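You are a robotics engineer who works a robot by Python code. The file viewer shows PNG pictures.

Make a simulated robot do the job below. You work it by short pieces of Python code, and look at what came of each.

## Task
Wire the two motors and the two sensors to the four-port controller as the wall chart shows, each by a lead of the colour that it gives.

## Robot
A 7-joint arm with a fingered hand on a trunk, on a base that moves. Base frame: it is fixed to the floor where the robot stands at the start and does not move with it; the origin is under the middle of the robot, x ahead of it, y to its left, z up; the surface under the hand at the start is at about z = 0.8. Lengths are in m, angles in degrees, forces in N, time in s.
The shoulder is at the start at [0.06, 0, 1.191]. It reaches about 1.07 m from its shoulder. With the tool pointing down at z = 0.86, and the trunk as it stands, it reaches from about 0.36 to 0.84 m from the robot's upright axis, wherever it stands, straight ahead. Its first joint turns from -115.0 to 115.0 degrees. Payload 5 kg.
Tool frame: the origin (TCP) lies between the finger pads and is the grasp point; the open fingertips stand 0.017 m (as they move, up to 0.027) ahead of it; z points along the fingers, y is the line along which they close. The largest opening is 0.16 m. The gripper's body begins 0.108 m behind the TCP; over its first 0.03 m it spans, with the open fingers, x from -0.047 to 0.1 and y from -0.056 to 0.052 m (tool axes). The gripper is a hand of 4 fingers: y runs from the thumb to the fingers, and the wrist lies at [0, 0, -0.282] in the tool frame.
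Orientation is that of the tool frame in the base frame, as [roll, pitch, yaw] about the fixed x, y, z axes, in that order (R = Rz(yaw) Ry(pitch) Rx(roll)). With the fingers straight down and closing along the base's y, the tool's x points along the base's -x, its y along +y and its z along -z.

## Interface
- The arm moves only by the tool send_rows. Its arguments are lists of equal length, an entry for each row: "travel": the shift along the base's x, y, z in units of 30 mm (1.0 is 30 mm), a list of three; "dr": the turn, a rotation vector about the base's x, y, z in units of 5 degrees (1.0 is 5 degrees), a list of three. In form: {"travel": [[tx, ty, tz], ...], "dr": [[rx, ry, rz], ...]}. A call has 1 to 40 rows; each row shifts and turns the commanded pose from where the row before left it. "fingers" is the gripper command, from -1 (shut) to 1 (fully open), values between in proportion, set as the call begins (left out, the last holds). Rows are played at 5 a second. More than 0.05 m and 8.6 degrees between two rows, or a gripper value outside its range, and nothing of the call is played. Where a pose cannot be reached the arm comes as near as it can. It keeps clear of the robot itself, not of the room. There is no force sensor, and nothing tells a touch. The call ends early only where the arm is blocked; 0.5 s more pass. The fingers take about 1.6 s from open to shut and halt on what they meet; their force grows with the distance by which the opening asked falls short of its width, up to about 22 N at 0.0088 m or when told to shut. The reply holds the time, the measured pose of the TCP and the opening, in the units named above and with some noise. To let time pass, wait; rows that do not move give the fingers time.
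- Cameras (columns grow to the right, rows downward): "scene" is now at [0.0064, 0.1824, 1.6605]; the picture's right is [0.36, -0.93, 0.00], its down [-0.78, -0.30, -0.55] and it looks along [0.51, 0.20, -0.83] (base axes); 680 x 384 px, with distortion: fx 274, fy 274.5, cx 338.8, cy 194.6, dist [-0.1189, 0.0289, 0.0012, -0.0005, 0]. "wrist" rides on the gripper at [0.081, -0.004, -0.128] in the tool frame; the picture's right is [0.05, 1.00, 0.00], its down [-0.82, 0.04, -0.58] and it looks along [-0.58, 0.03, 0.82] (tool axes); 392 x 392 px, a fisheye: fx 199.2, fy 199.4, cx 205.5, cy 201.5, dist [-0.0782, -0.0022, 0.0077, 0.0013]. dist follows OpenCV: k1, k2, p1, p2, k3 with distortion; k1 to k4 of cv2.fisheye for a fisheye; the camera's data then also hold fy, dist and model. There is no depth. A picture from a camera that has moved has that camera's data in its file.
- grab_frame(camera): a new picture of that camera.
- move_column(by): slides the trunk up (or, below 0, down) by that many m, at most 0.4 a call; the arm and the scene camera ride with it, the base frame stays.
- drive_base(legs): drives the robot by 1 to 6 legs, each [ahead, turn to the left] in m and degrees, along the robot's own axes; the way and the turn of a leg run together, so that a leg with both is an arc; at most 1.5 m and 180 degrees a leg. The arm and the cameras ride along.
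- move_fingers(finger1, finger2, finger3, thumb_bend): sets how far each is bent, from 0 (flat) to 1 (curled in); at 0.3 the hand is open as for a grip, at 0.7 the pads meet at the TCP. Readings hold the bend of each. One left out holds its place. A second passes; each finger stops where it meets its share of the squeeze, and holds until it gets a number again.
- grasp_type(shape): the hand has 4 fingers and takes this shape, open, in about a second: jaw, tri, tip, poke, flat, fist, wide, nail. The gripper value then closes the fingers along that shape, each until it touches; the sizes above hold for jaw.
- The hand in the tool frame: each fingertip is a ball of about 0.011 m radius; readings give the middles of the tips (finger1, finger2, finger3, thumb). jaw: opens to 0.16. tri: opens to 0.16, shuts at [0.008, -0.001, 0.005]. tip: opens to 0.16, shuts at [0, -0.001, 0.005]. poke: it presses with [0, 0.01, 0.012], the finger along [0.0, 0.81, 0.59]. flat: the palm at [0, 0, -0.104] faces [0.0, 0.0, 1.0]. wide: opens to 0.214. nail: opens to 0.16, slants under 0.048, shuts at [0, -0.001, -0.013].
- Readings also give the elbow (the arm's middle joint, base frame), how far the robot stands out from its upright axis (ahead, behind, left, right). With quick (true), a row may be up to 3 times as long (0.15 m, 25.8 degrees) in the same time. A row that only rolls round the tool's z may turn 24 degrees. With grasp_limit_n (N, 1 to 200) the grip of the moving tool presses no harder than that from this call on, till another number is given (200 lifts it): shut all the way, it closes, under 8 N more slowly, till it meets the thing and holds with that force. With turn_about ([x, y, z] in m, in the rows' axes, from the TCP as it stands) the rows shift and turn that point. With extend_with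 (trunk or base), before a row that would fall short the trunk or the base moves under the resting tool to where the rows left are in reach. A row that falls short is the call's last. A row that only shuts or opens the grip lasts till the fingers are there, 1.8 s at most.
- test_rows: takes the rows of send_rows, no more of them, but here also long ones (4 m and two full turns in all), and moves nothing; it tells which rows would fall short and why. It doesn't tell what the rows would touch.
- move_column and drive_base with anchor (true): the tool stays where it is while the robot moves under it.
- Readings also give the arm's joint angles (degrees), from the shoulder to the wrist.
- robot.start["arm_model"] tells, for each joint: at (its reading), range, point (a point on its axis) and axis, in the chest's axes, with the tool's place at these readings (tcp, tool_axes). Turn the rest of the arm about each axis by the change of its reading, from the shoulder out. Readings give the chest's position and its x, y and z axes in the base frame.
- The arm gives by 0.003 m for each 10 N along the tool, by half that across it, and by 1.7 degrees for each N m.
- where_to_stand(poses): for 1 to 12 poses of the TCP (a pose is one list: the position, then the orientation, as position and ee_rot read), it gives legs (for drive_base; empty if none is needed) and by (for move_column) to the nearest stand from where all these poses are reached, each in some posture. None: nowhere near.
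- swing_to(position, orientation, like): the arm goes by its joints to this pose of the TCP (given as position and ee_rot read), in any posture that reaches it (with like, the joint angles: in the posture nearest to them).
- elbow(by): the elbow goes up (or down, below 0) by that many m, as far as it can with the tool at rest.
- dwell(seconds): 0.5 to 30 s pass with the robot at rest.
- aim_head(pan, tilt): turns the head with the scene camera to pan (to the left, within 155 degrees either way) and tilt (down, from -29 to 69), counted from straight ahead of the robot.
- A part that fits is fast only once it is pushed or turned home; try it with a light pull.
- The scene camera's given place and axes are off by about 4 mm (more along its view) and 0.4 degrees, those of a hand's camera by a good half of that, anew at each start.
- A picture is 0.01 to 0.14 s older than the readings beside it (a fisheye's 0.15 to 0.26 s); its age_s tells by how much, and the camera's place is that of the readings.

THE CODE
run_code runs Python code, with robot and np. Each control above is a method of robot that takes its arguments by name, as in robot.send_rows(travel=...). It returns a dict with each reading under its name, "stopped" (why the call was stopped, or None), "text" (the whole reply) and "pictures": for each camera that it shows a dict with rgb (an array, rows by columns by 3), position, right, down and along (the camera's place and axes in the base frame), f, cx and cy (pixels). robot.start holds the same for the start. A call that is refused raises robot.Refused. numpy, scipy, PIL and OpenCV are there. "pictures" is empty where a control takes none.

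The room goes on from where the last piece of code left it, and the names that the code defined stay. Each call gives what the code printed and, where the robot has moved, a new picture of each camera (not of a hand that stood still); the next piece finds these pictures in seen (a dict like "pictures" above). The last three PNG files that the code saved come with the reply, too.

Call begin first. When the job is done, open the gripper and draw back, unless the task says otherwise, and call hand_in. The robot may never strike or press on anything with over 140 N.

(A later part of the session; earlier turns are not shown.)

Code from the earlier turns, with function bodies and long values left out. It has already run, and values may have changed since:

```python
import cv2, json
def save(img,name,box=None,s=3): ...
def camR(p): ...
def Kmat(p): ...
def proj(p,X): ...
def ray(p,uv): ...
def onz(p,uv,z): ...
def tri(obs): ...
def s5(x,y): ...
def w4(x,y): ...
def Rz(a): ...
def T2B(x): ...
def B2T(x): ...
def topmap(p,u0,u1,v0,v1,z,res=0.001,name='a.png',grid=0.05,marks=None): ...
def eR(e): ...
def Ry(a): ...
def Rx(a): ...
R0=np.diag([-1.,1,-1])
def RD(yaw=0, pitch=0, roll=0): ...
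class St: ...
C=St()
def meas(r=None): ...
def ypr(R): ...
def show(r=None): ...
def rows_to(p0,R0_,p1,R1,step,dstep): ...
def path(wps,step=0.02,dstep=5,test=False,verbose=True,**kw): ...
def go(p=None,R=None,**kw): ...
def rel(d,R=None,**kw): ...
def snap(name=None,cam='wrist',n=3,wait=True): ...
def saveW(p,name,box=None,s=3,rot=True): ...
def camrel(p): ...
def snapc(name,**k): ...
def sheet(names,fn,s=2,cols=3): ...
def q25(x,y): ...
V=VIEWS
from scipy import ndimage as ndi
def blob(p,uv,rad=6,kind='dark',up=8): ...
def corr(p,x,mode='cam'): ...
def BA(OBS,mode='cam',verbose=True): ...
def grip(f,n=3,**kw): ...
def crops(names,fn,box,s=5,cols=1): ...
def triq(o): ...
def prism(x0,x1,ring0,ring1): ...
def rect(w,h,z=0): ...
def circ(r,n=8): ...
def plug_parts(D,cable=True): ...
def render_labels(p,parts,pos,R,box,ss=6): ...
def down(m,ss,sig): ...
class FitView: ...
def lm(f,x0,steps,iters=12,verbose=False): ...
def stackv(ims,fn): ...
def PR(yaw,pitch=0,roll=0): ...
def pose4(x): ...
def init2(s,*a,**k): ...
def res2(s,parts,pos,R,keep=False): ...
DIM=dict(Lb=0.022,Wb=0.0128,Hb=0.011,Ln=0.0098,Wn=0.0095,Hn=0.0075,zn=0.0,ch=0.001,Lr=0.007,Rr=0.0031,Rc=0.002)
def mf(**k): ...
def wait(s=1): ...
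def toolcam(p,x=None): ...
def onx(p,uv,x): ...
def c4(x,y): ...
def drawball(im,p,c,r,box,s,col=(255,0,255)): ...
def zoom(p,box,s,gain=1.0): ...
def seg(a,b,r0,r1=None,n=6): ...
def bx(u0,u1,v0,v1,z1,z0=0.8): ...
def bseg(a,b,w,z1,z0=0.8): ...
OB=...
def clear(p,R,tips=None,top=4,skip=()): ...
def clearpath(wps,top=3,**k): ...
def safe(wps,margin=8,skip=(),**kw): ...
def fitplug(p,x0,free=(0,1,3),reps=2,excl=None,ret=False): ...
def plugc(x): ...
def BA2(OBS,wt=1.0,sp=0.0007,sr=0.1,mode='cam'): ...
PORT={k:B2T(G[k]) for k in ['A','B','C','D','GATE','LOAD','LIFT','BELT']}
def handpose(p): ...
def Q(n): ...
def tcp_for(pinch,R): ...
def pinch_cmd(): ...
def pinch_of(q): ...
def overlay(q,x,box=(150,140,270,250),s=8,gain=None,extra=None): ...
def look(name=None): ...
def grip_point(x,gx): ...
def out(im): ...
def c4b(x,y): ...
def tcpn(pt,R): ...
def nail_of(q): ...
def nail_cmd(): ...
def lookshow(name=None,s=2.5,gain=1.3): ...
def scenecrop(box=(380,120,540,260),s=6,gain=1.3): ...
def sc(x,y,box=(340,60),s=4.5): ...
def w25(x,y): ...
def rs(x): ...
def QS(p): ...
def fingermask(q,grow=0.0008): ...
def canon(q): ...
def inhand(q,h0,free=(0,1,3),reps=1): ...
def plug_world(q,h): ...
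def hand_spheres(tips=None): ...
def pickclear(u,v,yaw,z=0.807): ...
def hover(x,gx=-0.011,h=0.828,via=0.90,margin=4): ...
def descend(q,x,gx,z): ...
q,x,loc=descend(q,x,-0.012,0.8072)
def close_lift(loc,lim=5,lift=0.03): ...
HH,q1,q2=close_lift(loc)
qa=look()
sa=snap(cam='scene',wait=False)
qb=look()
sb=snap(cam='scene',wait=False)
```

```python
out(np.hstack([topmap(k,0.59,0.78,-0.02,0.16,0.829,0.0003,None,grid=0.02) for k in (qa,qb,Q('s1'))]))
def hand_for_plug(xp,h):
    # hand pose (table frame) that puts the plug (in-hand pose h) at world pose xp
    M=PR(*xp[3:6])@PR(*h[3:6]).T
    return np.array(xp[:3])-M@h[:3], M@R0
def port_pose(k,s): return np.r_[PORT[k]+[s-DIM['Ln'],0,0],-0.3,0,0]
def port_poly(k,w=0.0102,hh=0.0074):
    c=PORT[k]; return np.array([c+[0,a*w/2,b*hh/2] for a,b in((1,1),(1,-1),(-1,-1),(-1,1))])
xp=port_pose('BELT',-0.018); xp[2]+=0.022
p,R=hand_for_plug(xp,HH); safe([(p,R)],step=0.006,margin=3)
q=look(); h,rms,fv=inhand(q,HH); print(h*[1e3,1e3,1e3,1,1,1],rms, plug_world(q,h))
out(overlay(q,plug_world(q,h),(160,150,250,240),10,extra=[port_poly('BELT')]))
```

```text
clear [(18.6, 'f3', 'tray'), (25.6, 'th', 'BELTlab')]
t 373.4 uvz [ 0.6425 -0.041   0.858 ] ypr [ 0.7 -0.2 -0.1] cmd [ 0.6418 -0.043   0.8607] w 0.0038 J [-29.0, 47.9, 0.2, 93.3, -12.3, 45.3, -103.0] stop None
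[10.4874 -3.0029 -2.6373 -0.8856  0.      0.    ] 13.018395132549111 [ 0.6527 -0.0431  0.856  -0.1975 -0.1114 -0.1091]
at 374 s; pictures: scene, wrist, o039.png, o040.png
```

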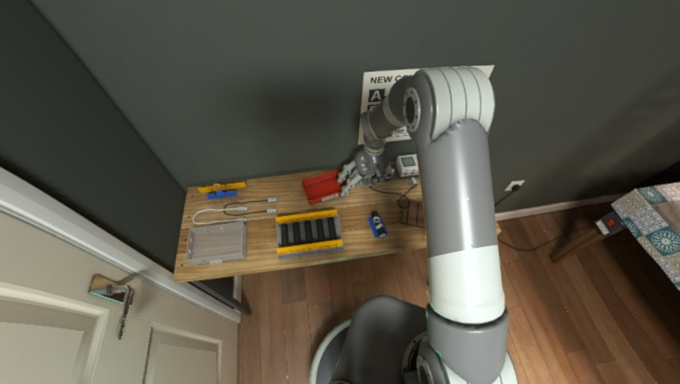

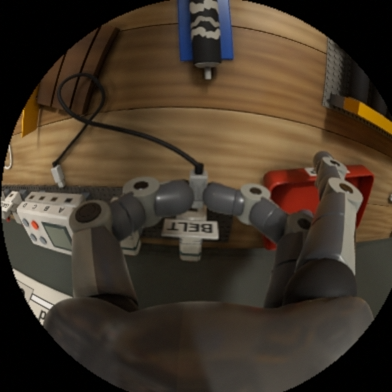

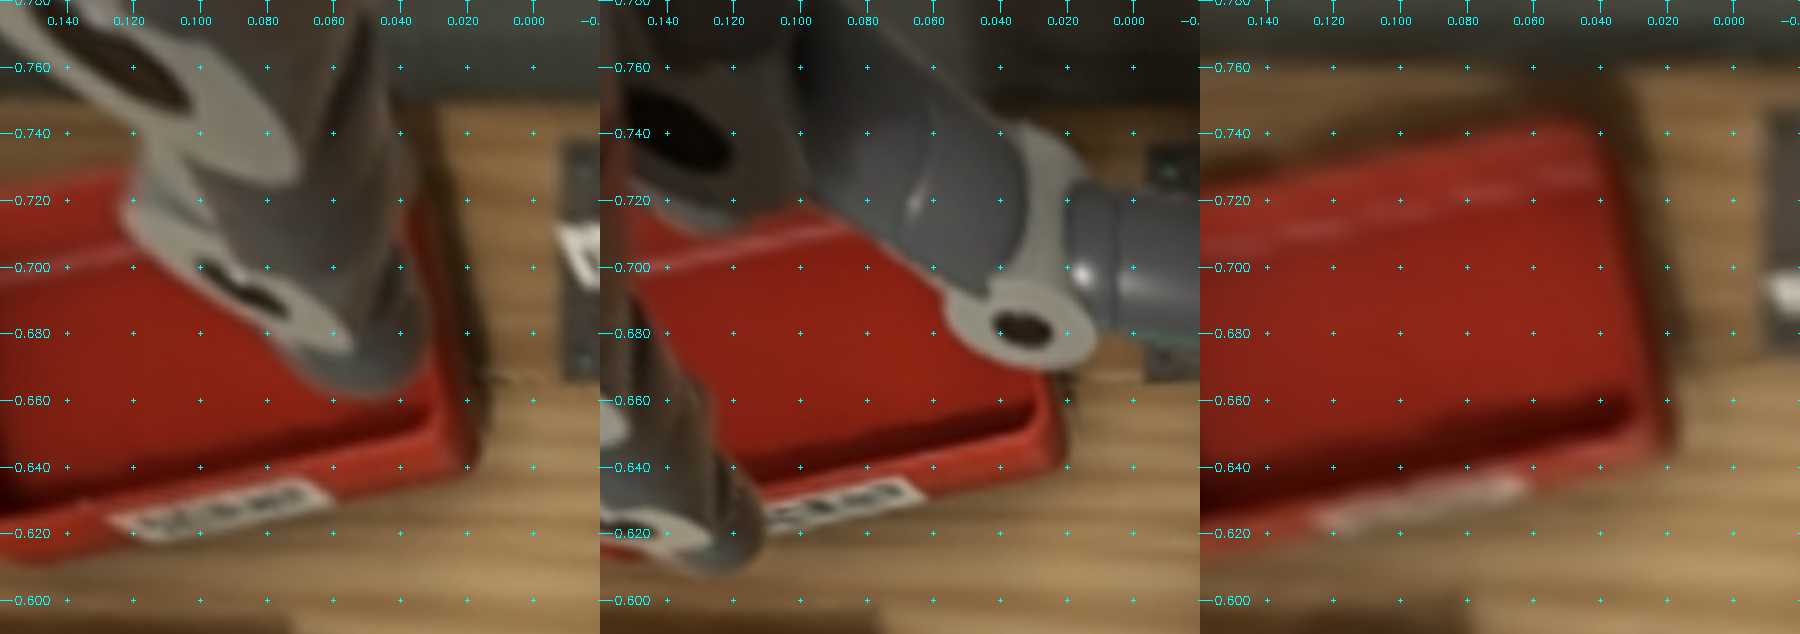

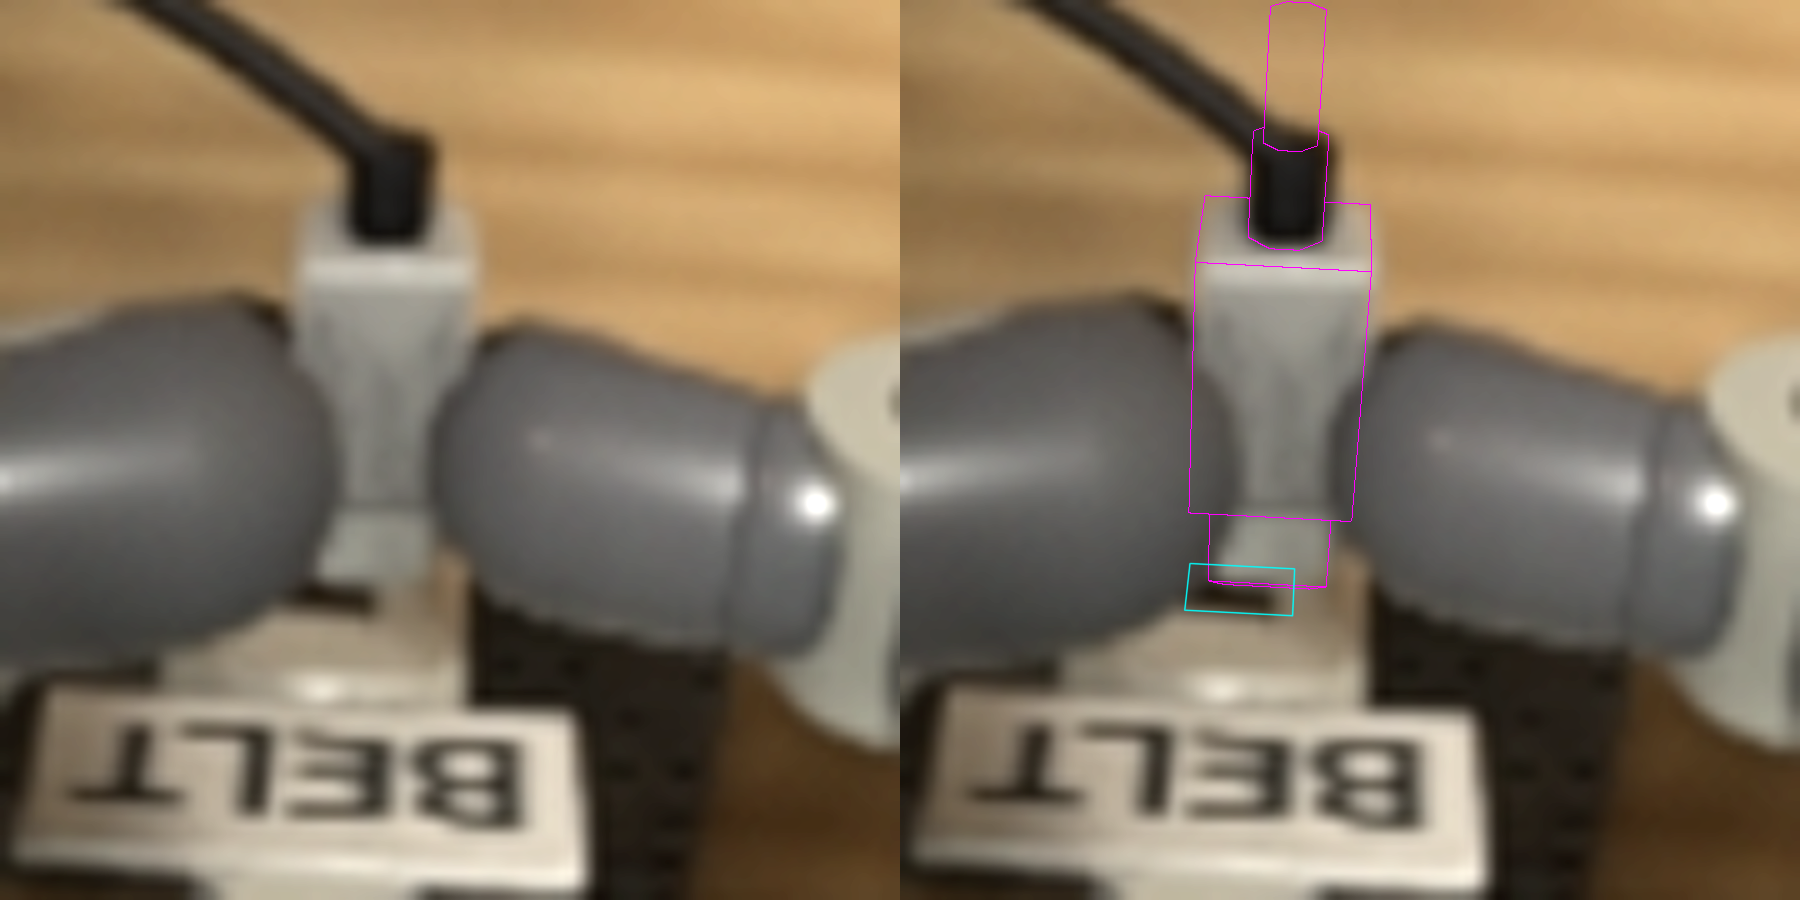

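```python
OB.pop('tray',None)
OB.update({'trayN':bseg((0.652,0.028),(0.617,0.18),0.004,0.830),'trayR':bseg((0.652,0.028),(0.745,0.046),0.004,0.830),'trayF':bseg((0.745,0.046),(0.712,0.198),0.004,0.830),'trayL':bseg((0.617,0.18),(0.712,0.198),0.004,0.830)})
def fitport(q,k,c0=None,excl=None,free=(1,2),wh=(0.0102,0.0074),ret=False):
    # dark rectangle on a light face; returns centre (table frame) on the face plane
    c0=np.array(PORT[k] if c0 is None else c0,float); ss=8
    uv=proj(q,T2B([c0+[0,a*0.0085,b*0.0075] for a,b in((1,1),(1,-1),(-1,-1),(-1,1))]))
    box=(int(uv[:,0].min())-2,int(uv[:,1].min())-2,int(uv[:,0].max())+4,int(uv[:,1].max())+4)
    img=q['rgb'][box[1]:box[3],box[0]:box[2]].astype(float).mean(2)
    m=np.zeros(img.shape,np.uint8); cv2.fillConvexPoly(m,np.round(uv-box[:2]).astype(np.int32),1); m=m>0
    if excl is not None: m&=~excl[box[1]:box[3],box[0]:box[2]]
    yy,xx=np.nonzero(m); y=img[m]; B=np.c_[np.ones(len(y)),(xx-xx.mean())/10,(yy-yy.mean())/10]
    def f(x):
        P_=np.array([c0+[0,x[0]+a*x[2]/2,x[1]+b*x[3]/2] for a,b in((1,1),(1,-1),(-1,-1),(-1,1))])
        l=np.zeros((img.shape[0]*ss,img.shape[1]*ss),np.uint8)
        cv2.fillConvexPoly(l,np.round(((proj(q,T2B(P_))-box[:2]+.5)*ss-.5)*16).astype(np.int32),1,cv2.LINE_8,4)
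        M=down(l,ss,0.5)[m]; A=np.c_[M,B*(1-M)[:,None]]
        r=A@np.linalg.lstsq(A,y,rcond=None)[0]-y
        return np.r_[r,(x[2]-wh[0])/0.0002*pw,(x[3]-wh[1])/0.0002*pw]
    pw=2 if ret else 20
    best=None
    for dv in(-0.002,0,0.002):
        for dz in(-0.002,0,0.002):
            r=f([dv,dz,*wh]); c=(r**2).sum()
            if best is None or c<best[0]: best=(c,dv,dz)
    x,rms,sd=lm(f,[best[1],best[2],*wh],[3e-4]*4,10)
    return (c0+[0,x[0],x[1]],x[2:],rms) if ret else c0+[0,x[0],x[1]]
for n,ks in (('d2',['LOAD','GATE','D','C']),('c2',['LOAD','GATE']),('c3',['D','C','B','A','LIFT','BELT'])):
    for k in ks:
        c,wh,rms=fitport(Q(n),k,ret=True); print(n,k,np.round((c-PORT[k])*1000,2),np.round(wh*1000,2),round(rms,1))
xp=port_pose('BELT',-0.012); xp[1]-=0.0015
off=q['hand'][0]-B2T(C.p); print(off)
p,R=hand_for_plug(xp,h); safe([(p-off,R)],step=0.004,margin=1)
q=look(); h,rms,fv=inhand(q,h); pw_=plug_world(q,h); print(h*[1e3,1e3,1e3,1,1,1],rms,pw_)
c=fitport(q,'BELT',excl=fingermask(q)); print('port',c)
out(overlay(q,pw_,(160,160,250,250),10,extra=[port_poly('BELT')+c-PORT['BELT']]))
```

```text
d2 LOAD [ 0.   -0.19  0.35] [10.53  7.63] 5.3
d2 GATE [ 0.   -0.08  0.48] [10.62  7.69] 6.3
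d2 D [0.   0.04 0.54] [9.91 7.26] 5.4
d2 C [0.   0.04 0.35] [10.55  7.36] 6.5
c2 LOAD [0.   0.14 0.04] [10.67  7.39] 5.6
c2 GATE [0.   0.21 0.04] [10.65  7.39] 4.7
c3 D [ 0.   -1.01  0.21] [9.93 7.33] 4.0
c3 C [ 0.   -1.08  0.  ] [10.07  7.15] 3.4
c3 B [ 0.   -1.08  0.12] [9.85 6.94] 2.7
c3 A [ 0.   -1.04  0.4 ] [10.05  7.15] 2.4
c3 LIFT [ 0.   -1.1   0.13] [10.32  7.47] 5.4
c3 BELT [ 0.   -1.29  0.63] [9.89 7.46] 5.7
[ 0.0004  0.0028 -0.0021]
clear [(10.2, 'f3', 'trayR'), (17.9, 'th', 'LIFTlab')]
t 375.5 uvz [ 0.646  -0.0426  0.8395] ypr [ 0.6 -0.1 -0.1] cmd [ 0.647  -0.0473  0.8408] w 0.004 J [-28.4, 50.4, 0.4, 91.9, -12.1, 43.9, -102.8] stop None
[10.6983 -2.5302 -2.6373  0.2606  0.      0.    ] 11.332472984431549 [ 0.6573 -0.0466  0.8366  0.9551 -0.1229 -0.1216]
port [ 0.6793 -0.0471  0.8366]
at 376 s; pictures: scene, wrist, o041.png
```

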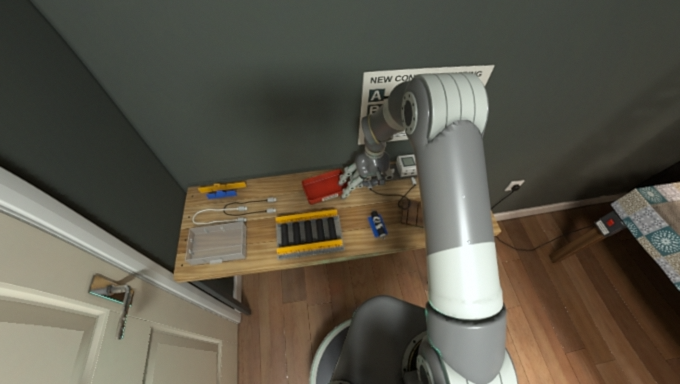

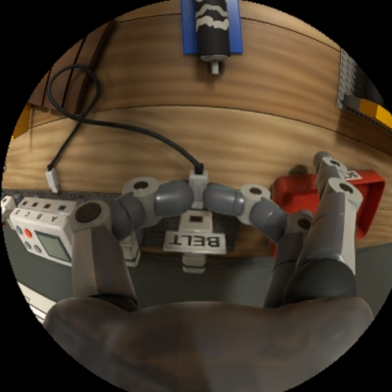

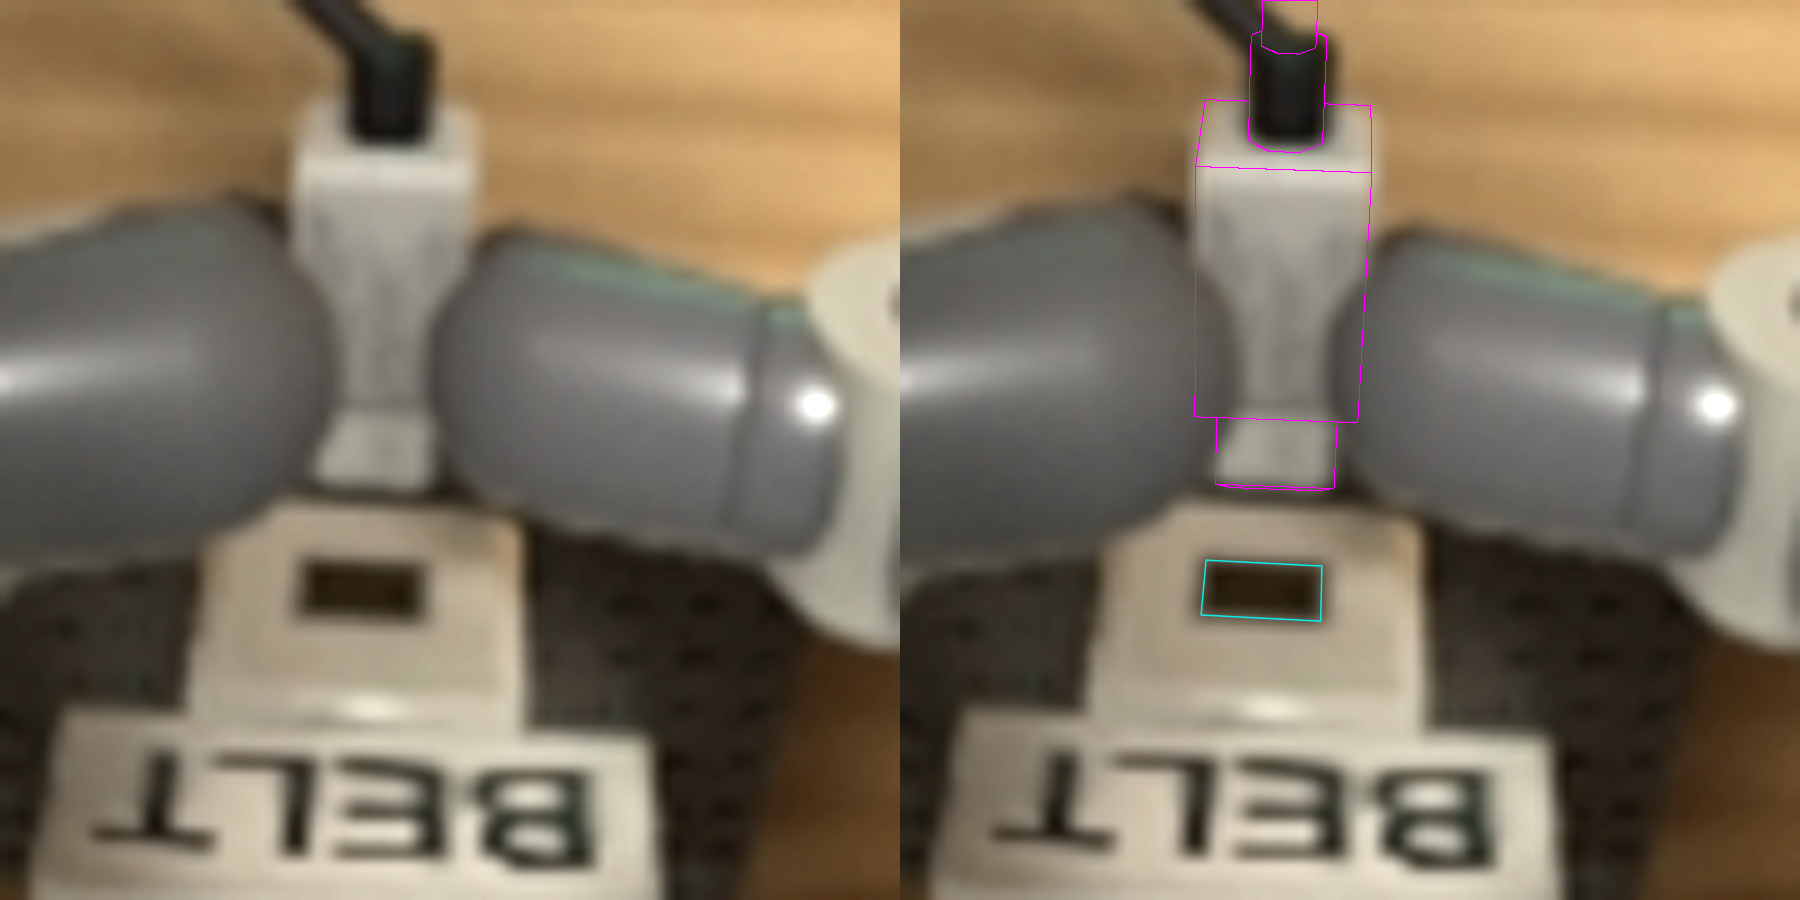

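```python
def status(k,h,fit=True):
    q=look(); h2,rms,fv=inhand(q,h) if fit else (h,0,None); w=plug_world(q,h2); tip=w[:3]+PR(*w[3:6])@[DIM['Ln'],0,0]
    print('s %.1f dv %.1f dz %.1f'%tuple((tip-PORT[k])*1000),'ypr',np.round(w[3:],1),'| h',np.round(h2*[1e3,1e3,1e3,1,1,1],1)[:4],'| lag',np.round((q['hand'][0]-B2T(C.p))*1000,1),'w',C.last['grip_width'])
    return q,h2,w
PORT['BELT'][1]=-0.0471; PORT['BELT'][2]=0.8363
ims=[]
rel([0.008,-0.0005,-0.0002],step=0.002,verbose=False); q,h,w=status('BELT',h); ims.append(zoom(q,(175,165,225,235),9,1.3))
for d in (0.003,0.002,0.002):
    rel([d,0,0],step=0.001,verbose=False); q,h_,w=status('BELT',h); ims.append(zoom(q,(175,165,225,235),9,1.3))
out(np.hstack(ims))
```

```text
s -4.2 dv 0.7 dz -1.5 ypr [ 0.5 -0.1 -0.1] | h [10.7 -2.7 -2.6 -0.1] | lag [ 0.   3.9 -3.1] w 0.004
s -0.8 dv 0.2 dz -1.6 ypr [ 0.6 -0.1 -0.1] | h [10.7 -2.7 -2.6 -0.1] | lag [ 0.4  3.3 -3.3] w 0.004
s 0.6 dv 0.7 dz -0.9 ypr [ 0.6 -0.1 -0.1] | h [10.6 -2.7 -2.6 -0.1] | lag [-0.1  3.8 -2.5] w 0.004
s 2.8 dv 0.0 dz 0.1 ypr [-0.  -0.1 -0.1] | h [10.4 -3.1 -2.6 -0.6] | lag [ 0.2  3.7 -1.5] w 0.0031
at 381 s; pictures: scene, wrist, o042.png
```

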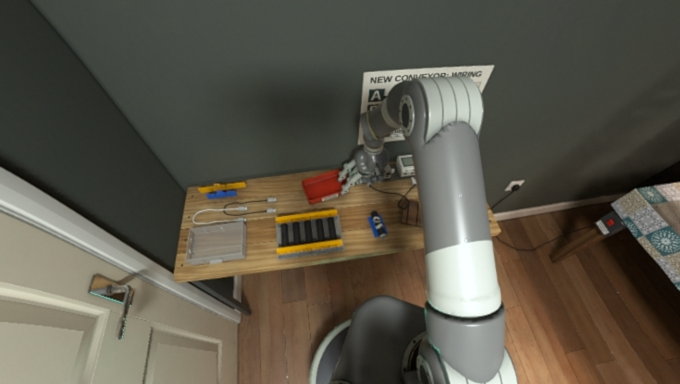

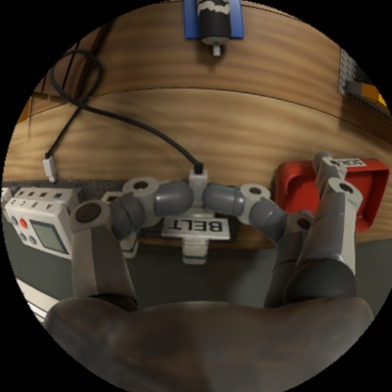

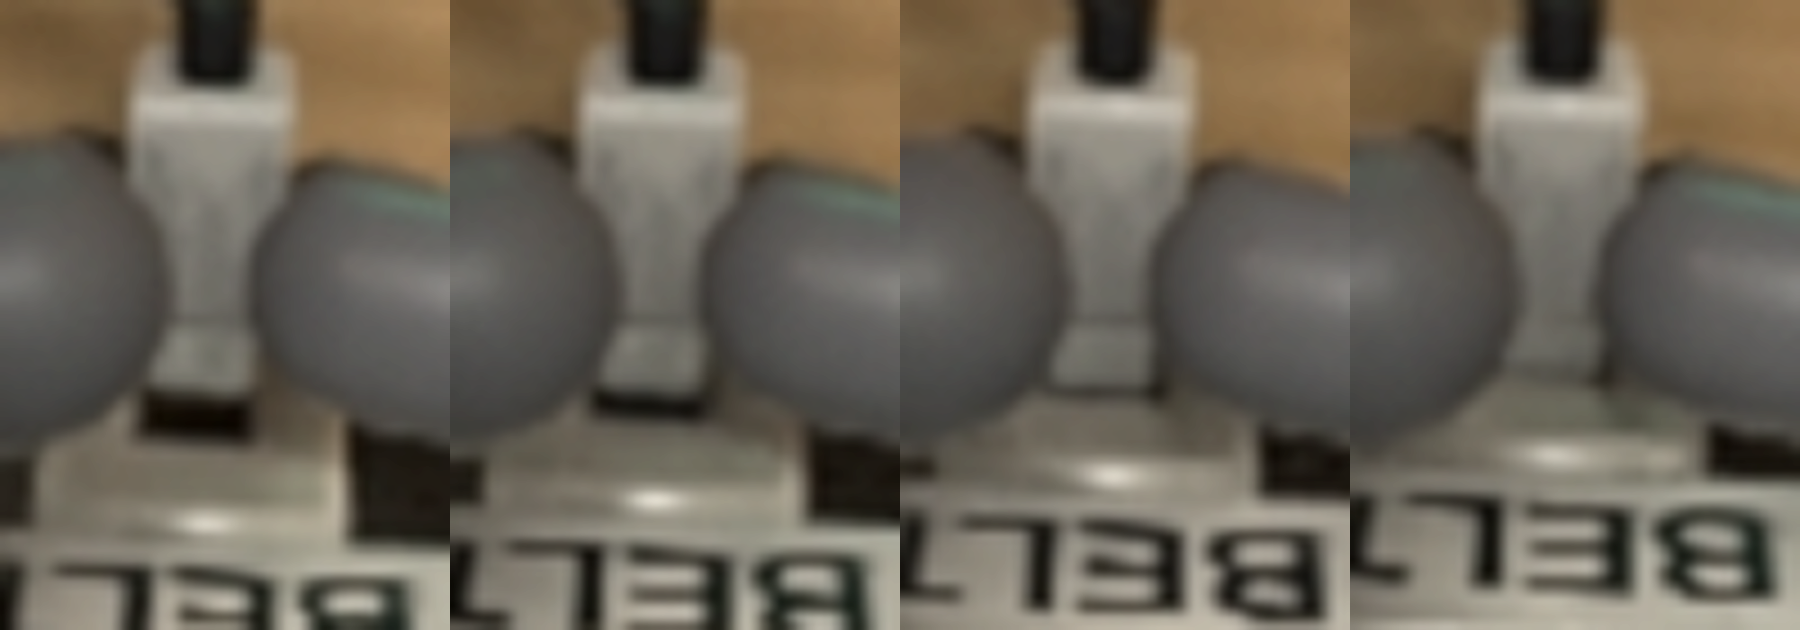

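```python
ims=[]
for d in ([0.0015,0,0.0005],[0.0015,0,0]):
    rel(d,step=0.001,verbose=False); q,h_,w=status('BELT',h); ims.append(zoom(q,(165,160,235,240),9,1.3))
out(np.hstack(ims)); print(C.last['fingertips'])
```

```text
s 2.5 dv -0.2 dz -0.1 ypr [-1.1 -0.1 -0.1] | h [ 9.2 -3.5 -2.6 -1.7] | lag [-0.3  4.  -2.2] w 0.0033
s 2.8 dv -0.0 dz 0.1 ypr [-0.6 -0.1 -0.1] | h [ 8.5 -3.2 -2.6 -1.2] | lag [-0.8  3.9 -2. ] w 0.0033
[[0.0305, 0.1003, 0.0013], [0.0001, 0.0106, -0.0107], [-0.0299, 0.1002, 0.0021], [-0.0009, -0.0172, -0.0129]]
at 384 s; pictures: scene, wrist, o043.png
```

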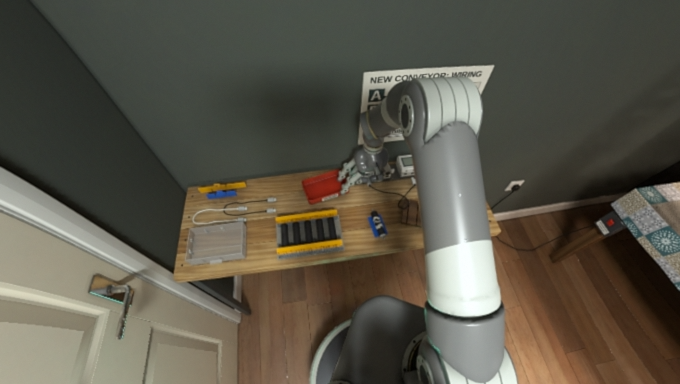

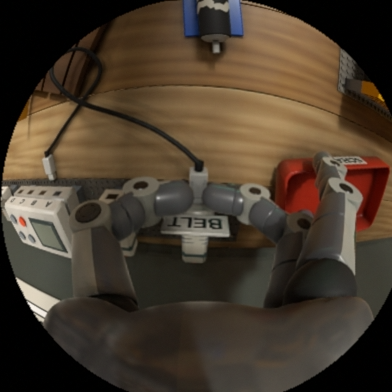

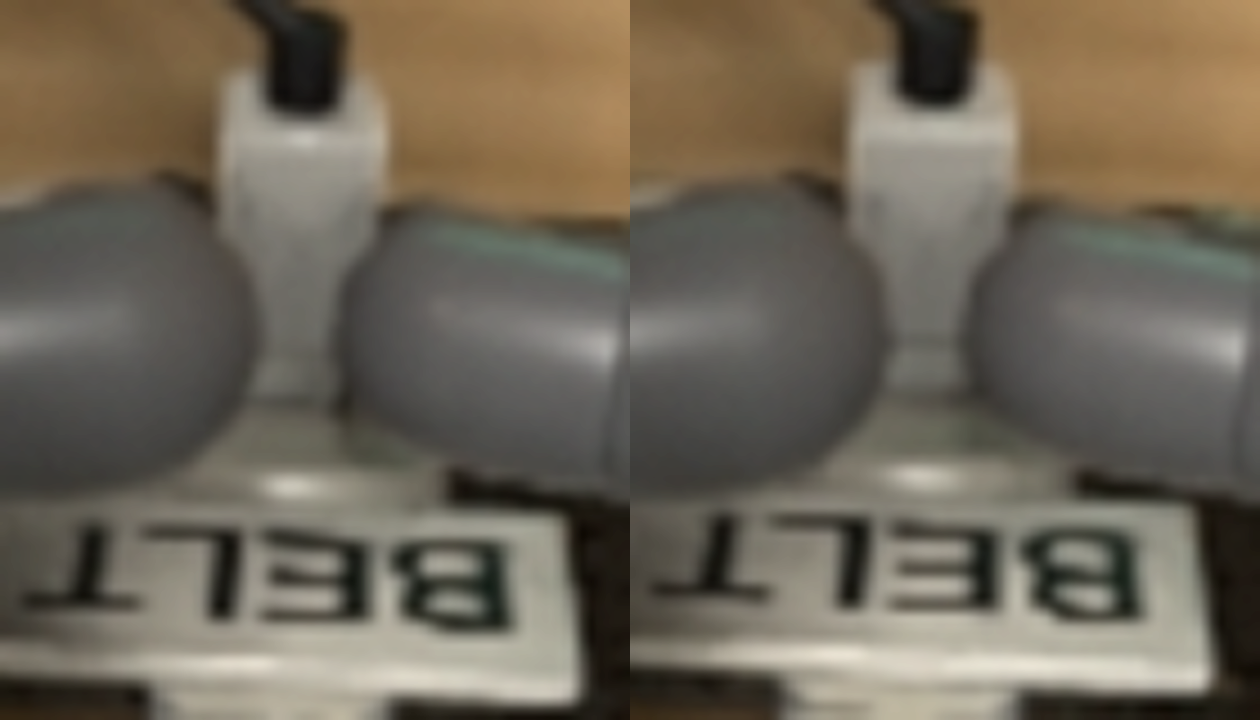

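```python
h=h_; ims=[]
for d in ([0,0,0.0012],[0,0,-0.0024],[0,0,0.0012],[0,0.0012,0],[0,-0.0024,0],[0,0.0012,0]):
    rel(np.array(d)+[0.0001,0,0],step=0.001,verbose=False); q,h,w=status('BELT',h); ims.append(zoom(q,(175,160,225,235),6,1.3))
out(np.hstack(ims)); print(C.last['fingertips'])
```

```text
s 3.9 dv -0.2 dz 0.4 ypr [-0.3 -0.2 -0.1] | h [ 8.3 -3.1 -2.6 -0.9] | lag [ 0.4  3.6 -2.9] w 0.0032
s 2.8 dv 0.7 dz -0.1 ypr [ 1.7 -0.1 -0.1] | h [ 7.  -2.2 -2.6  1. ] | lag [ 0.5  3.2 -1.1] w 0.0032
s 2.7 dv -0.0 dz 0.1 ypr [ 2.1 -0.2 -0.1] | h [ 6.9 -1.9 -2.6  1.4] | lag [ 0.4  2.2 -2. ] w 0.0032
s 2.5 dv 1.3 dz 0.3 ypr [ 2.1 -0.1 -0.1] | h [ 6.9 -2.  -2.6  1.6] | lag [ 0.1  2.3 -1.9] w 0.0031
s 3.0 dv 3.3 dz 0.5 ypr [ 6.9 -0.2 -0.1] | h [ 7.3  0.1 -2.6  6.1] | lag [ 0.2  3.8 -1.6] w 0.0035
s 3.5 dv 4.2 dz 0.5 ypr [ 7.9 -0.1 -0.2] | h [ 7.6 -0.  -2.6  7.3] | lag [ 0.3  3.6 -1.7] w 0.0037
[[0.0305, 0.1003, 0.0013], [0.0003, 0.0111, -0.0119], [-0.0299, 0.1002, 0.0021], [0.0005, -0.0177, -0.0127]]
at 392 s; pictures: scene, wrist, o044.png
```

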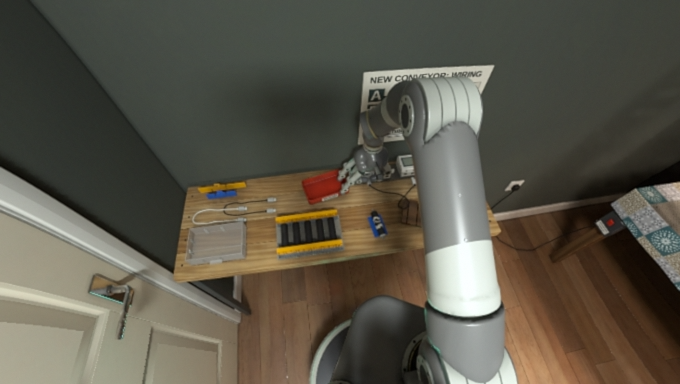

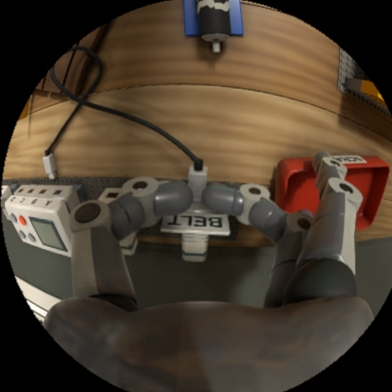

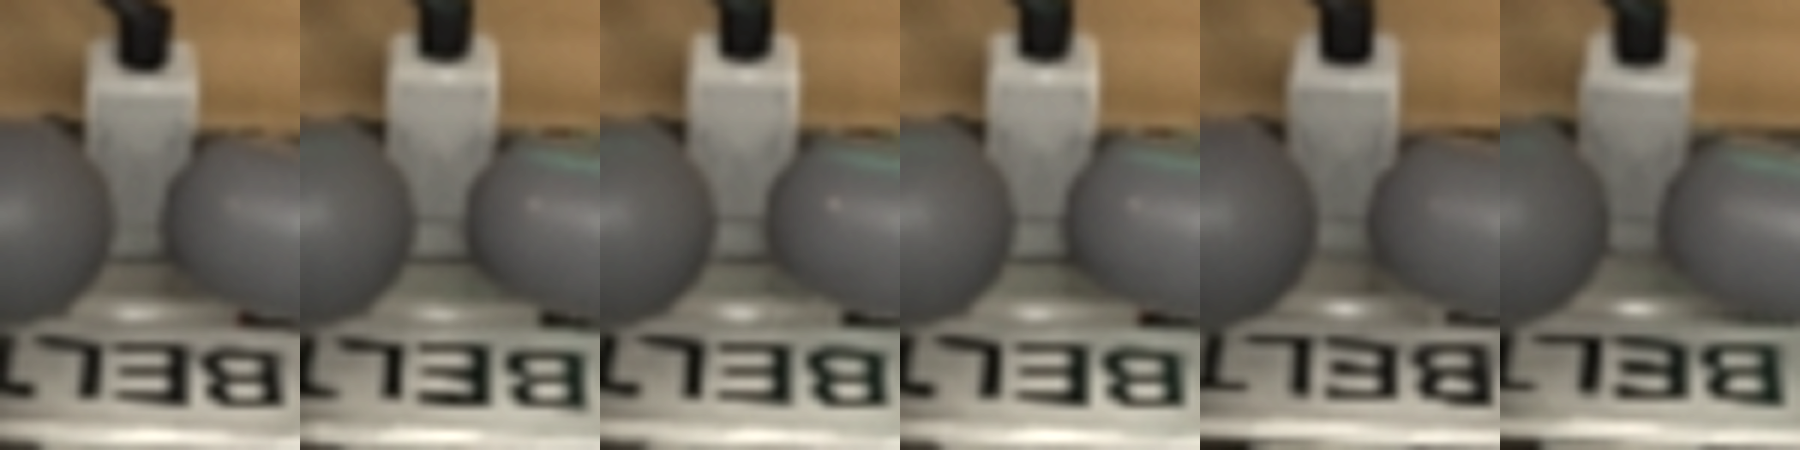

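```python
def lookn(n=10):
    name='v%d'%len(V); snapc(name,n=n); return Q(name)
qa=lookn()
rel([-0.002,0,0],step=0.001,verbose=False); qb=lookn()
rel([-0.004,0,0],step=0.001,verbose=False); qc=lookn()
rel([-0.005,0,0],step=0.001,verbose=False); qd=lookn()
for k in (qa,qb,qc,qd): print(k['hand'][0],ypr(k['hand'][1]))
out(np.hstack([zoom(k,(180,158,220,228),12,1.45) for k in (qa,qb,qc,qd)]))
```

```text
[ 0.666  -0.0441  0.8395] [ 0.5625 -0.0432 -0.1805]
[ 0.6632 -0.0443  0.8403] [ 0.7386 -0.0521 -0.1146]
[ 0.6585 -0.0444  0.8387] [ 0.6902 -0.0908 -0.1362]
[ 0.6542 -0.0442  0.8397] [ 0.6846 -0.0617 -0.0742]
at 398 s; pictures: scene, wrist, o045.png
```

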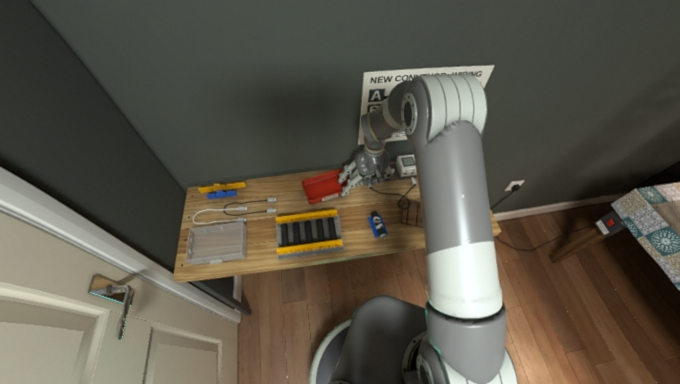

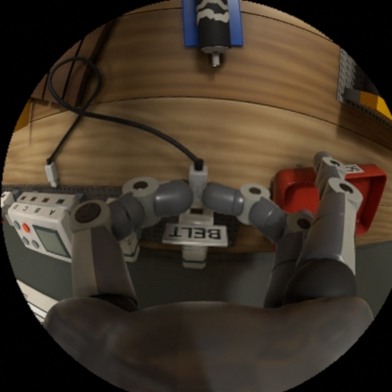

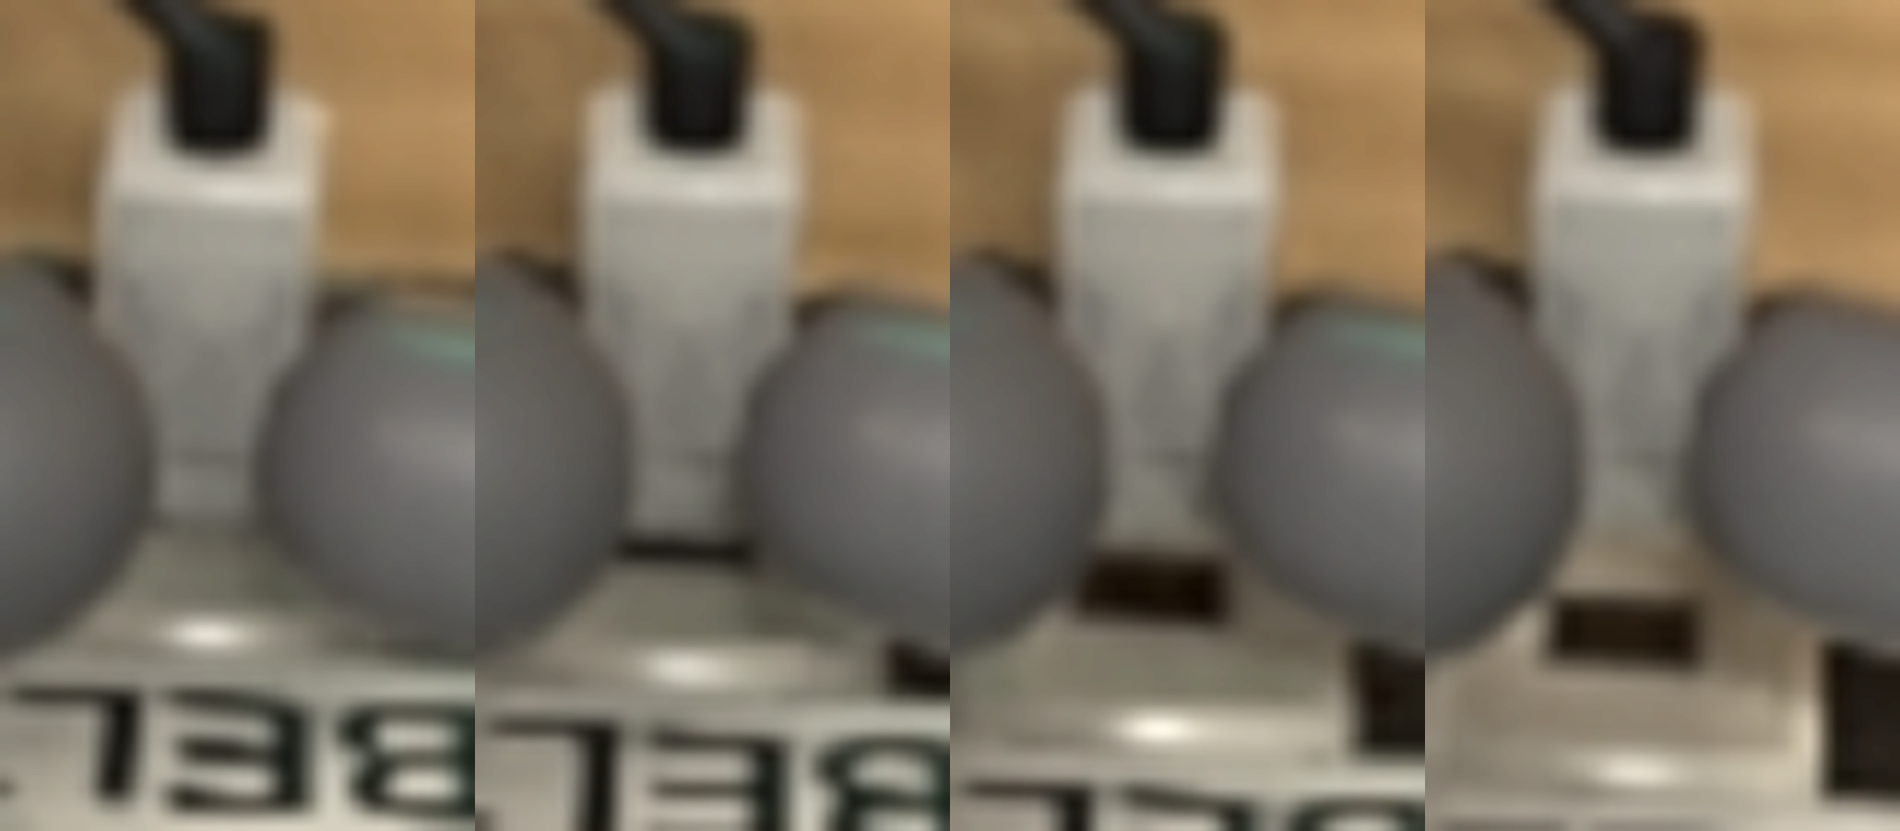

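```python
grip(-1,6,grasp_limit_n=11); qe=lookn()
h=np.array([0.0068,-0.0028,-0.0026,0,-5.5,0])
h,rms,fv=inhand(qe,h,free=(0,1)); print(h*[1e3,1e3,1e3,1,1,1],rms)
off=qe['hand'][0]-B2T(C.p); print(off)
xp=port_pose('BELT',-0.008); p,R=hand_for_plug(xp,h)
safe([(p-off,R)],step=0.002,dstep=1,margin=-2)
q=lookn(); h,rms,fv=inhand(q,h,free=(0,1)); w=plug_world(q,h); c=fitport(q,'BELT',excl=fingermask(q)); print(w,c,PORT['BELT'])
out(np.hstack([zoom(qe,(180,158,220,228),12,1.45),overlay(q,w,(170,158,230,228),12,extra=[port_poly('BELT')])]))
```

```text
f -1 w 0.0026 bend [0.27, 0.74, 0.26, 0.59] tips [[0.03, 0.0948, 0.004], [0.0003, 0.0112, -0.0113], [-0.0295, 0.0956, 0.0055], [0.0007, -0.0174, -0.0135]] 
[ 6.1939 -2.5418 -2.6     0.     -5.5     0.    ] 11.176617878485844
[-0.0005  0.0035 -0.0014]
clear [(2.7, 'f3', 'trayR'), (8.3, 'f1', 'trayN')]
t 401.2 uvz [ 0.6534 -0.0439  0.8387] ypr [-0.2  5.4 -0.1] cmd [ 0.656  -0.048   0.8397] w 0.0026 J [-28.1, 48.8, 0.8, 96.0, -10.3, 34.5, -98.7] stop None
[ 0.6604 -0.0463  0.8364 -0.2035 -0.0654 -0.1212] [ 0.6793 -0.0471  0.8348] [ 0.6793 -0.0471  0.8363]
at 402 s; pictures: scene, wrist, o046.png
```

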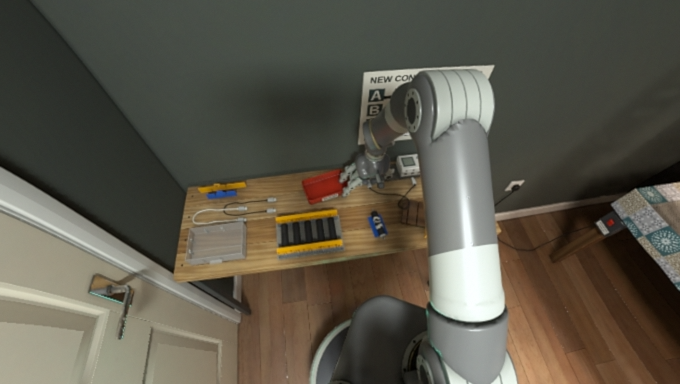

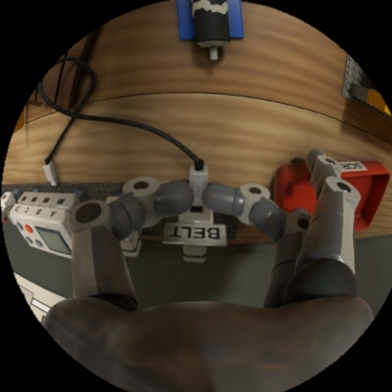

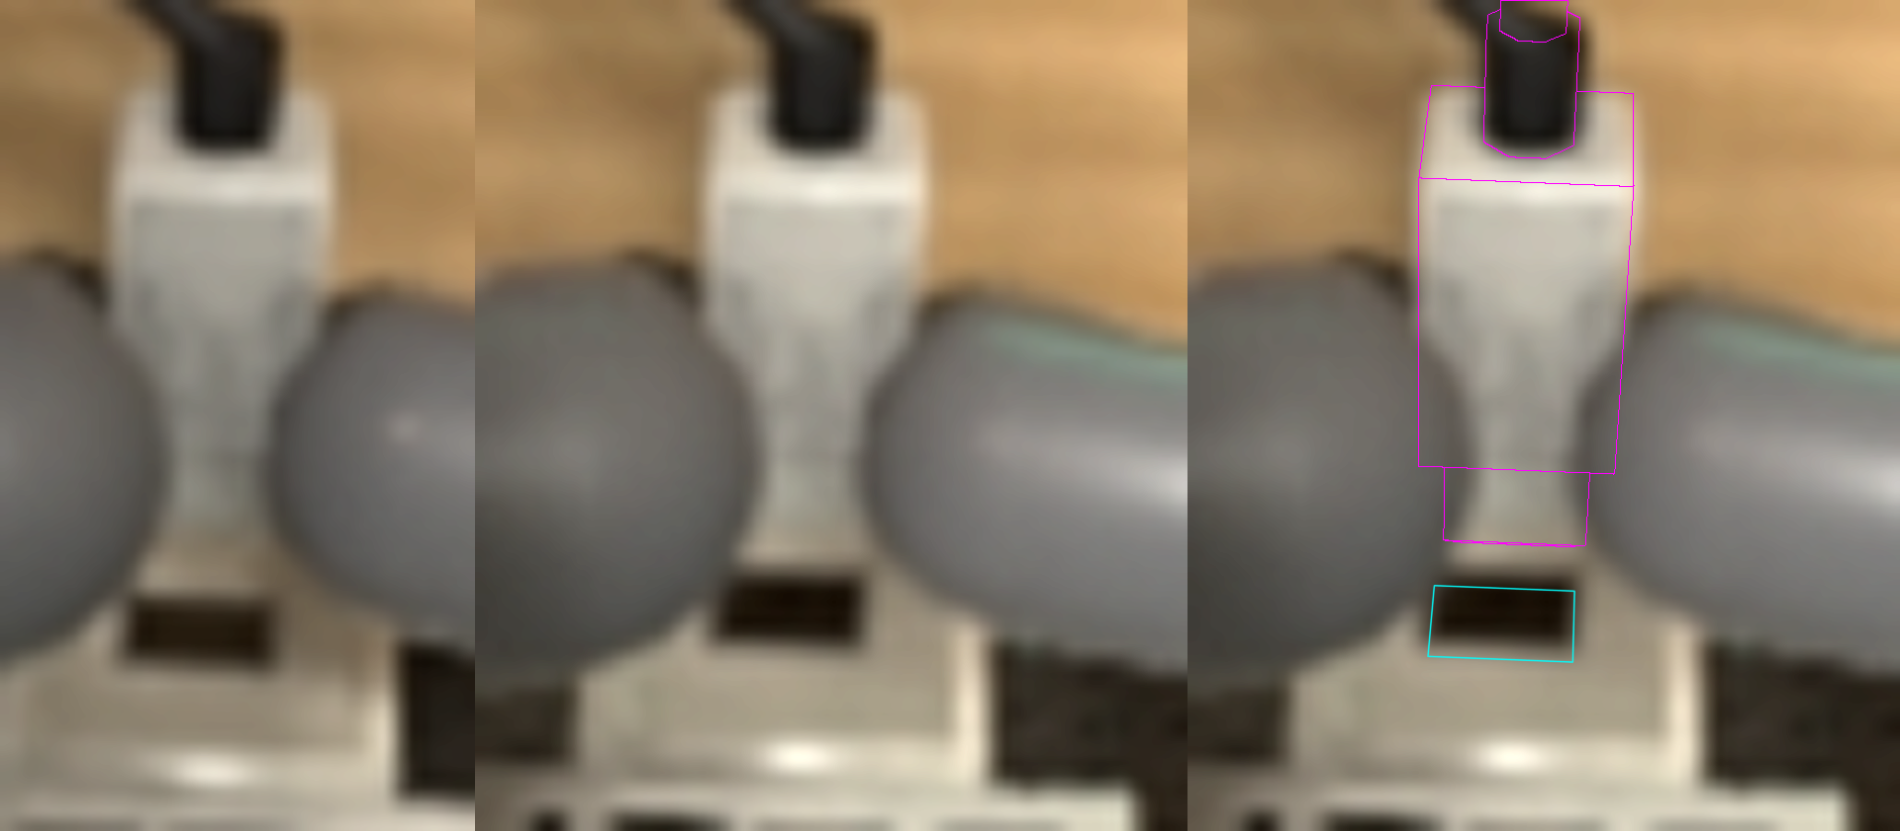

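```python
def seam(q,v0,v1,u0=0.5875,half=0.005):
    us=u0+np.arange(-half,half,0.0001); g=q['rgb'].astype(np.float32).mean(2); o=[]
    for va in np.arange(v0,v1-0.005,0.01):
        U,Vv=np.meshgrid(us,np.linspace(va,va+0.01,14),indexing='ij')
        uv=proj(q,T2B(np.stack([U.ravel(),Vv.ravel(),np.full(U.size,0.8)],1))).astype(np.float32).reshape(*U.shape,2)
        pr=np.log(cv2.remap(g,uv[...,0],uv[...,1],cv2.INTER_CUBIC).mean(1)+5)
        d2=ndi.gaussian_filter1d(pr,7,order=2); i=int(np.argmax(d2[15:-15]))+15
        o.append((va+0.005,us[i]+0.0001*0.5*(d2[i-1]-d2[i+1])/(d2[i-1]-2*d2[i]+d2[i+1]+1e-12)))
    o=np.array(o); o[:,1]-=0.0055*(o[:,0]+0.047); return float(np.median(o[:,1])),float(np.std(o[:,1]))
names=[n for n in V if n.startswith('v') and 'read' in V[n]]
for n in names[-26:]+['c3','c4']:
    k=Q(n); t=k['hand'][0]
    if t[1]<-0.25: continue
    su,sd=seam(k,-0.07,0.0)
    try: c=fitport(k,'BELT',excl=fingermask(k)) if (t[0]<0.657 or t[2]>0.9) else np.zeros(3)
    except Exception as e: c=np.zeros(3)
    print(n,t,'seam %.4f %.4f'%(su,sd),c)
```

```text
v77 [ 0.581  -0.1465  0.9959] seam 0.5879 0.0001 [ 0.6793 -0.0465  0.8346]
v78 [ 0.6215 -0.0425  0.9271] seam 0.5884 0.0002 [ 0.6793 -0.0487  0.8395]
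v79 [ 0.6422 -0.0402  0.8586] seam 0.5887 0.0001 [ 0.6793 -0.047   0.8374]
v80 [ 0.6466 -0.0442  0.8392] seam 0.5889 0.0001 [ 0.6793 -0.0471  0.8366]
v81 [ 0.6551 -0.0439  0.8375] seam 0.5883 0.0000 [ 0.6793 -0.0463  0.8352]
v82 [ 0.6584 -0.0445  0.8374] seam 0.5886 0.0000 [0. 0. 0.]
v83 [ 0.66   -0.044   0.8381] seam 0.5879 0.0000 [0. 0. 0.]
v84 [ 0.6623 -0.044   0.8391] seam 0.5885 0.0001 [0. 0. 0.]
v85 [ 0.6632 -0.0438  0.8389] seam 0.5879 0.0001 [0. 0. 0.]
v86 [ 0.6642 -0.0439  0.8391] seam 0.5880 0.0001 [0. 0. 0.]
v87 [ 0.6655 -0.0442  0.8394] seam 0.5889 0.0000 [0. 0. 0.]
v88 [ 0.6657 -0.0446  0.8389] seam 0.5883 0.0000 [0. 0. 0.]
v89 [ 0.6657 -0.0456  0.8391] seam 0.5884 0.0000 [0. 0. 0.]
v90 [ 0.6655 -0.0442  0.8392] seam 0.5884 0.0000 [0. 0. 0.]
v91 [ 0.6657 -0.0452  0.8395] seam 0.5887 0.0000 [0. 0. 0.]
v92 [ 0.6659 -0.0442  0.8395] seam 0.5888 0.0000 [0. 0. 0.]
v93 [ 0.666  -0.0441  0.8395] seam 0.5889 0.0000 [0. 0. 0.]
v94 [ 0.6632 -0.0443  0.8403] seam 0.5888 0.0001 [0. 0. 0.]
v95 [ 0.6585 -0.0444  0.8387] seam 0.5887 0.0000 [0. 0. 0.]
v96 [ 0.6542 -0.0442  0.8397] seam 0.5888 0.0000 [ 0.6793 -0.0468  0.836 ]
v97 [ 0.6542 -0.0442  0.8397] seam 0.5888 0.0000 [ 0.6793 -0.0469  0.8359]
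v98 [ 0.6541 -0.0437  0.8384] seam 0.5875 0.0000 [ 0.6793 -0.0471  0.8348]
c3 [ 0.5997 -0.242   0.9386] seam 0.5886 0.0001 [ 0.6793 -0.0471  0.8367]
c4 [ 0.6316 -0.2413  0.9386] seam 0.5886 0.0001 [ 0.6793 -0.0501  0.8404]
at 402 s; pictures: none, as the robot has not moved
```

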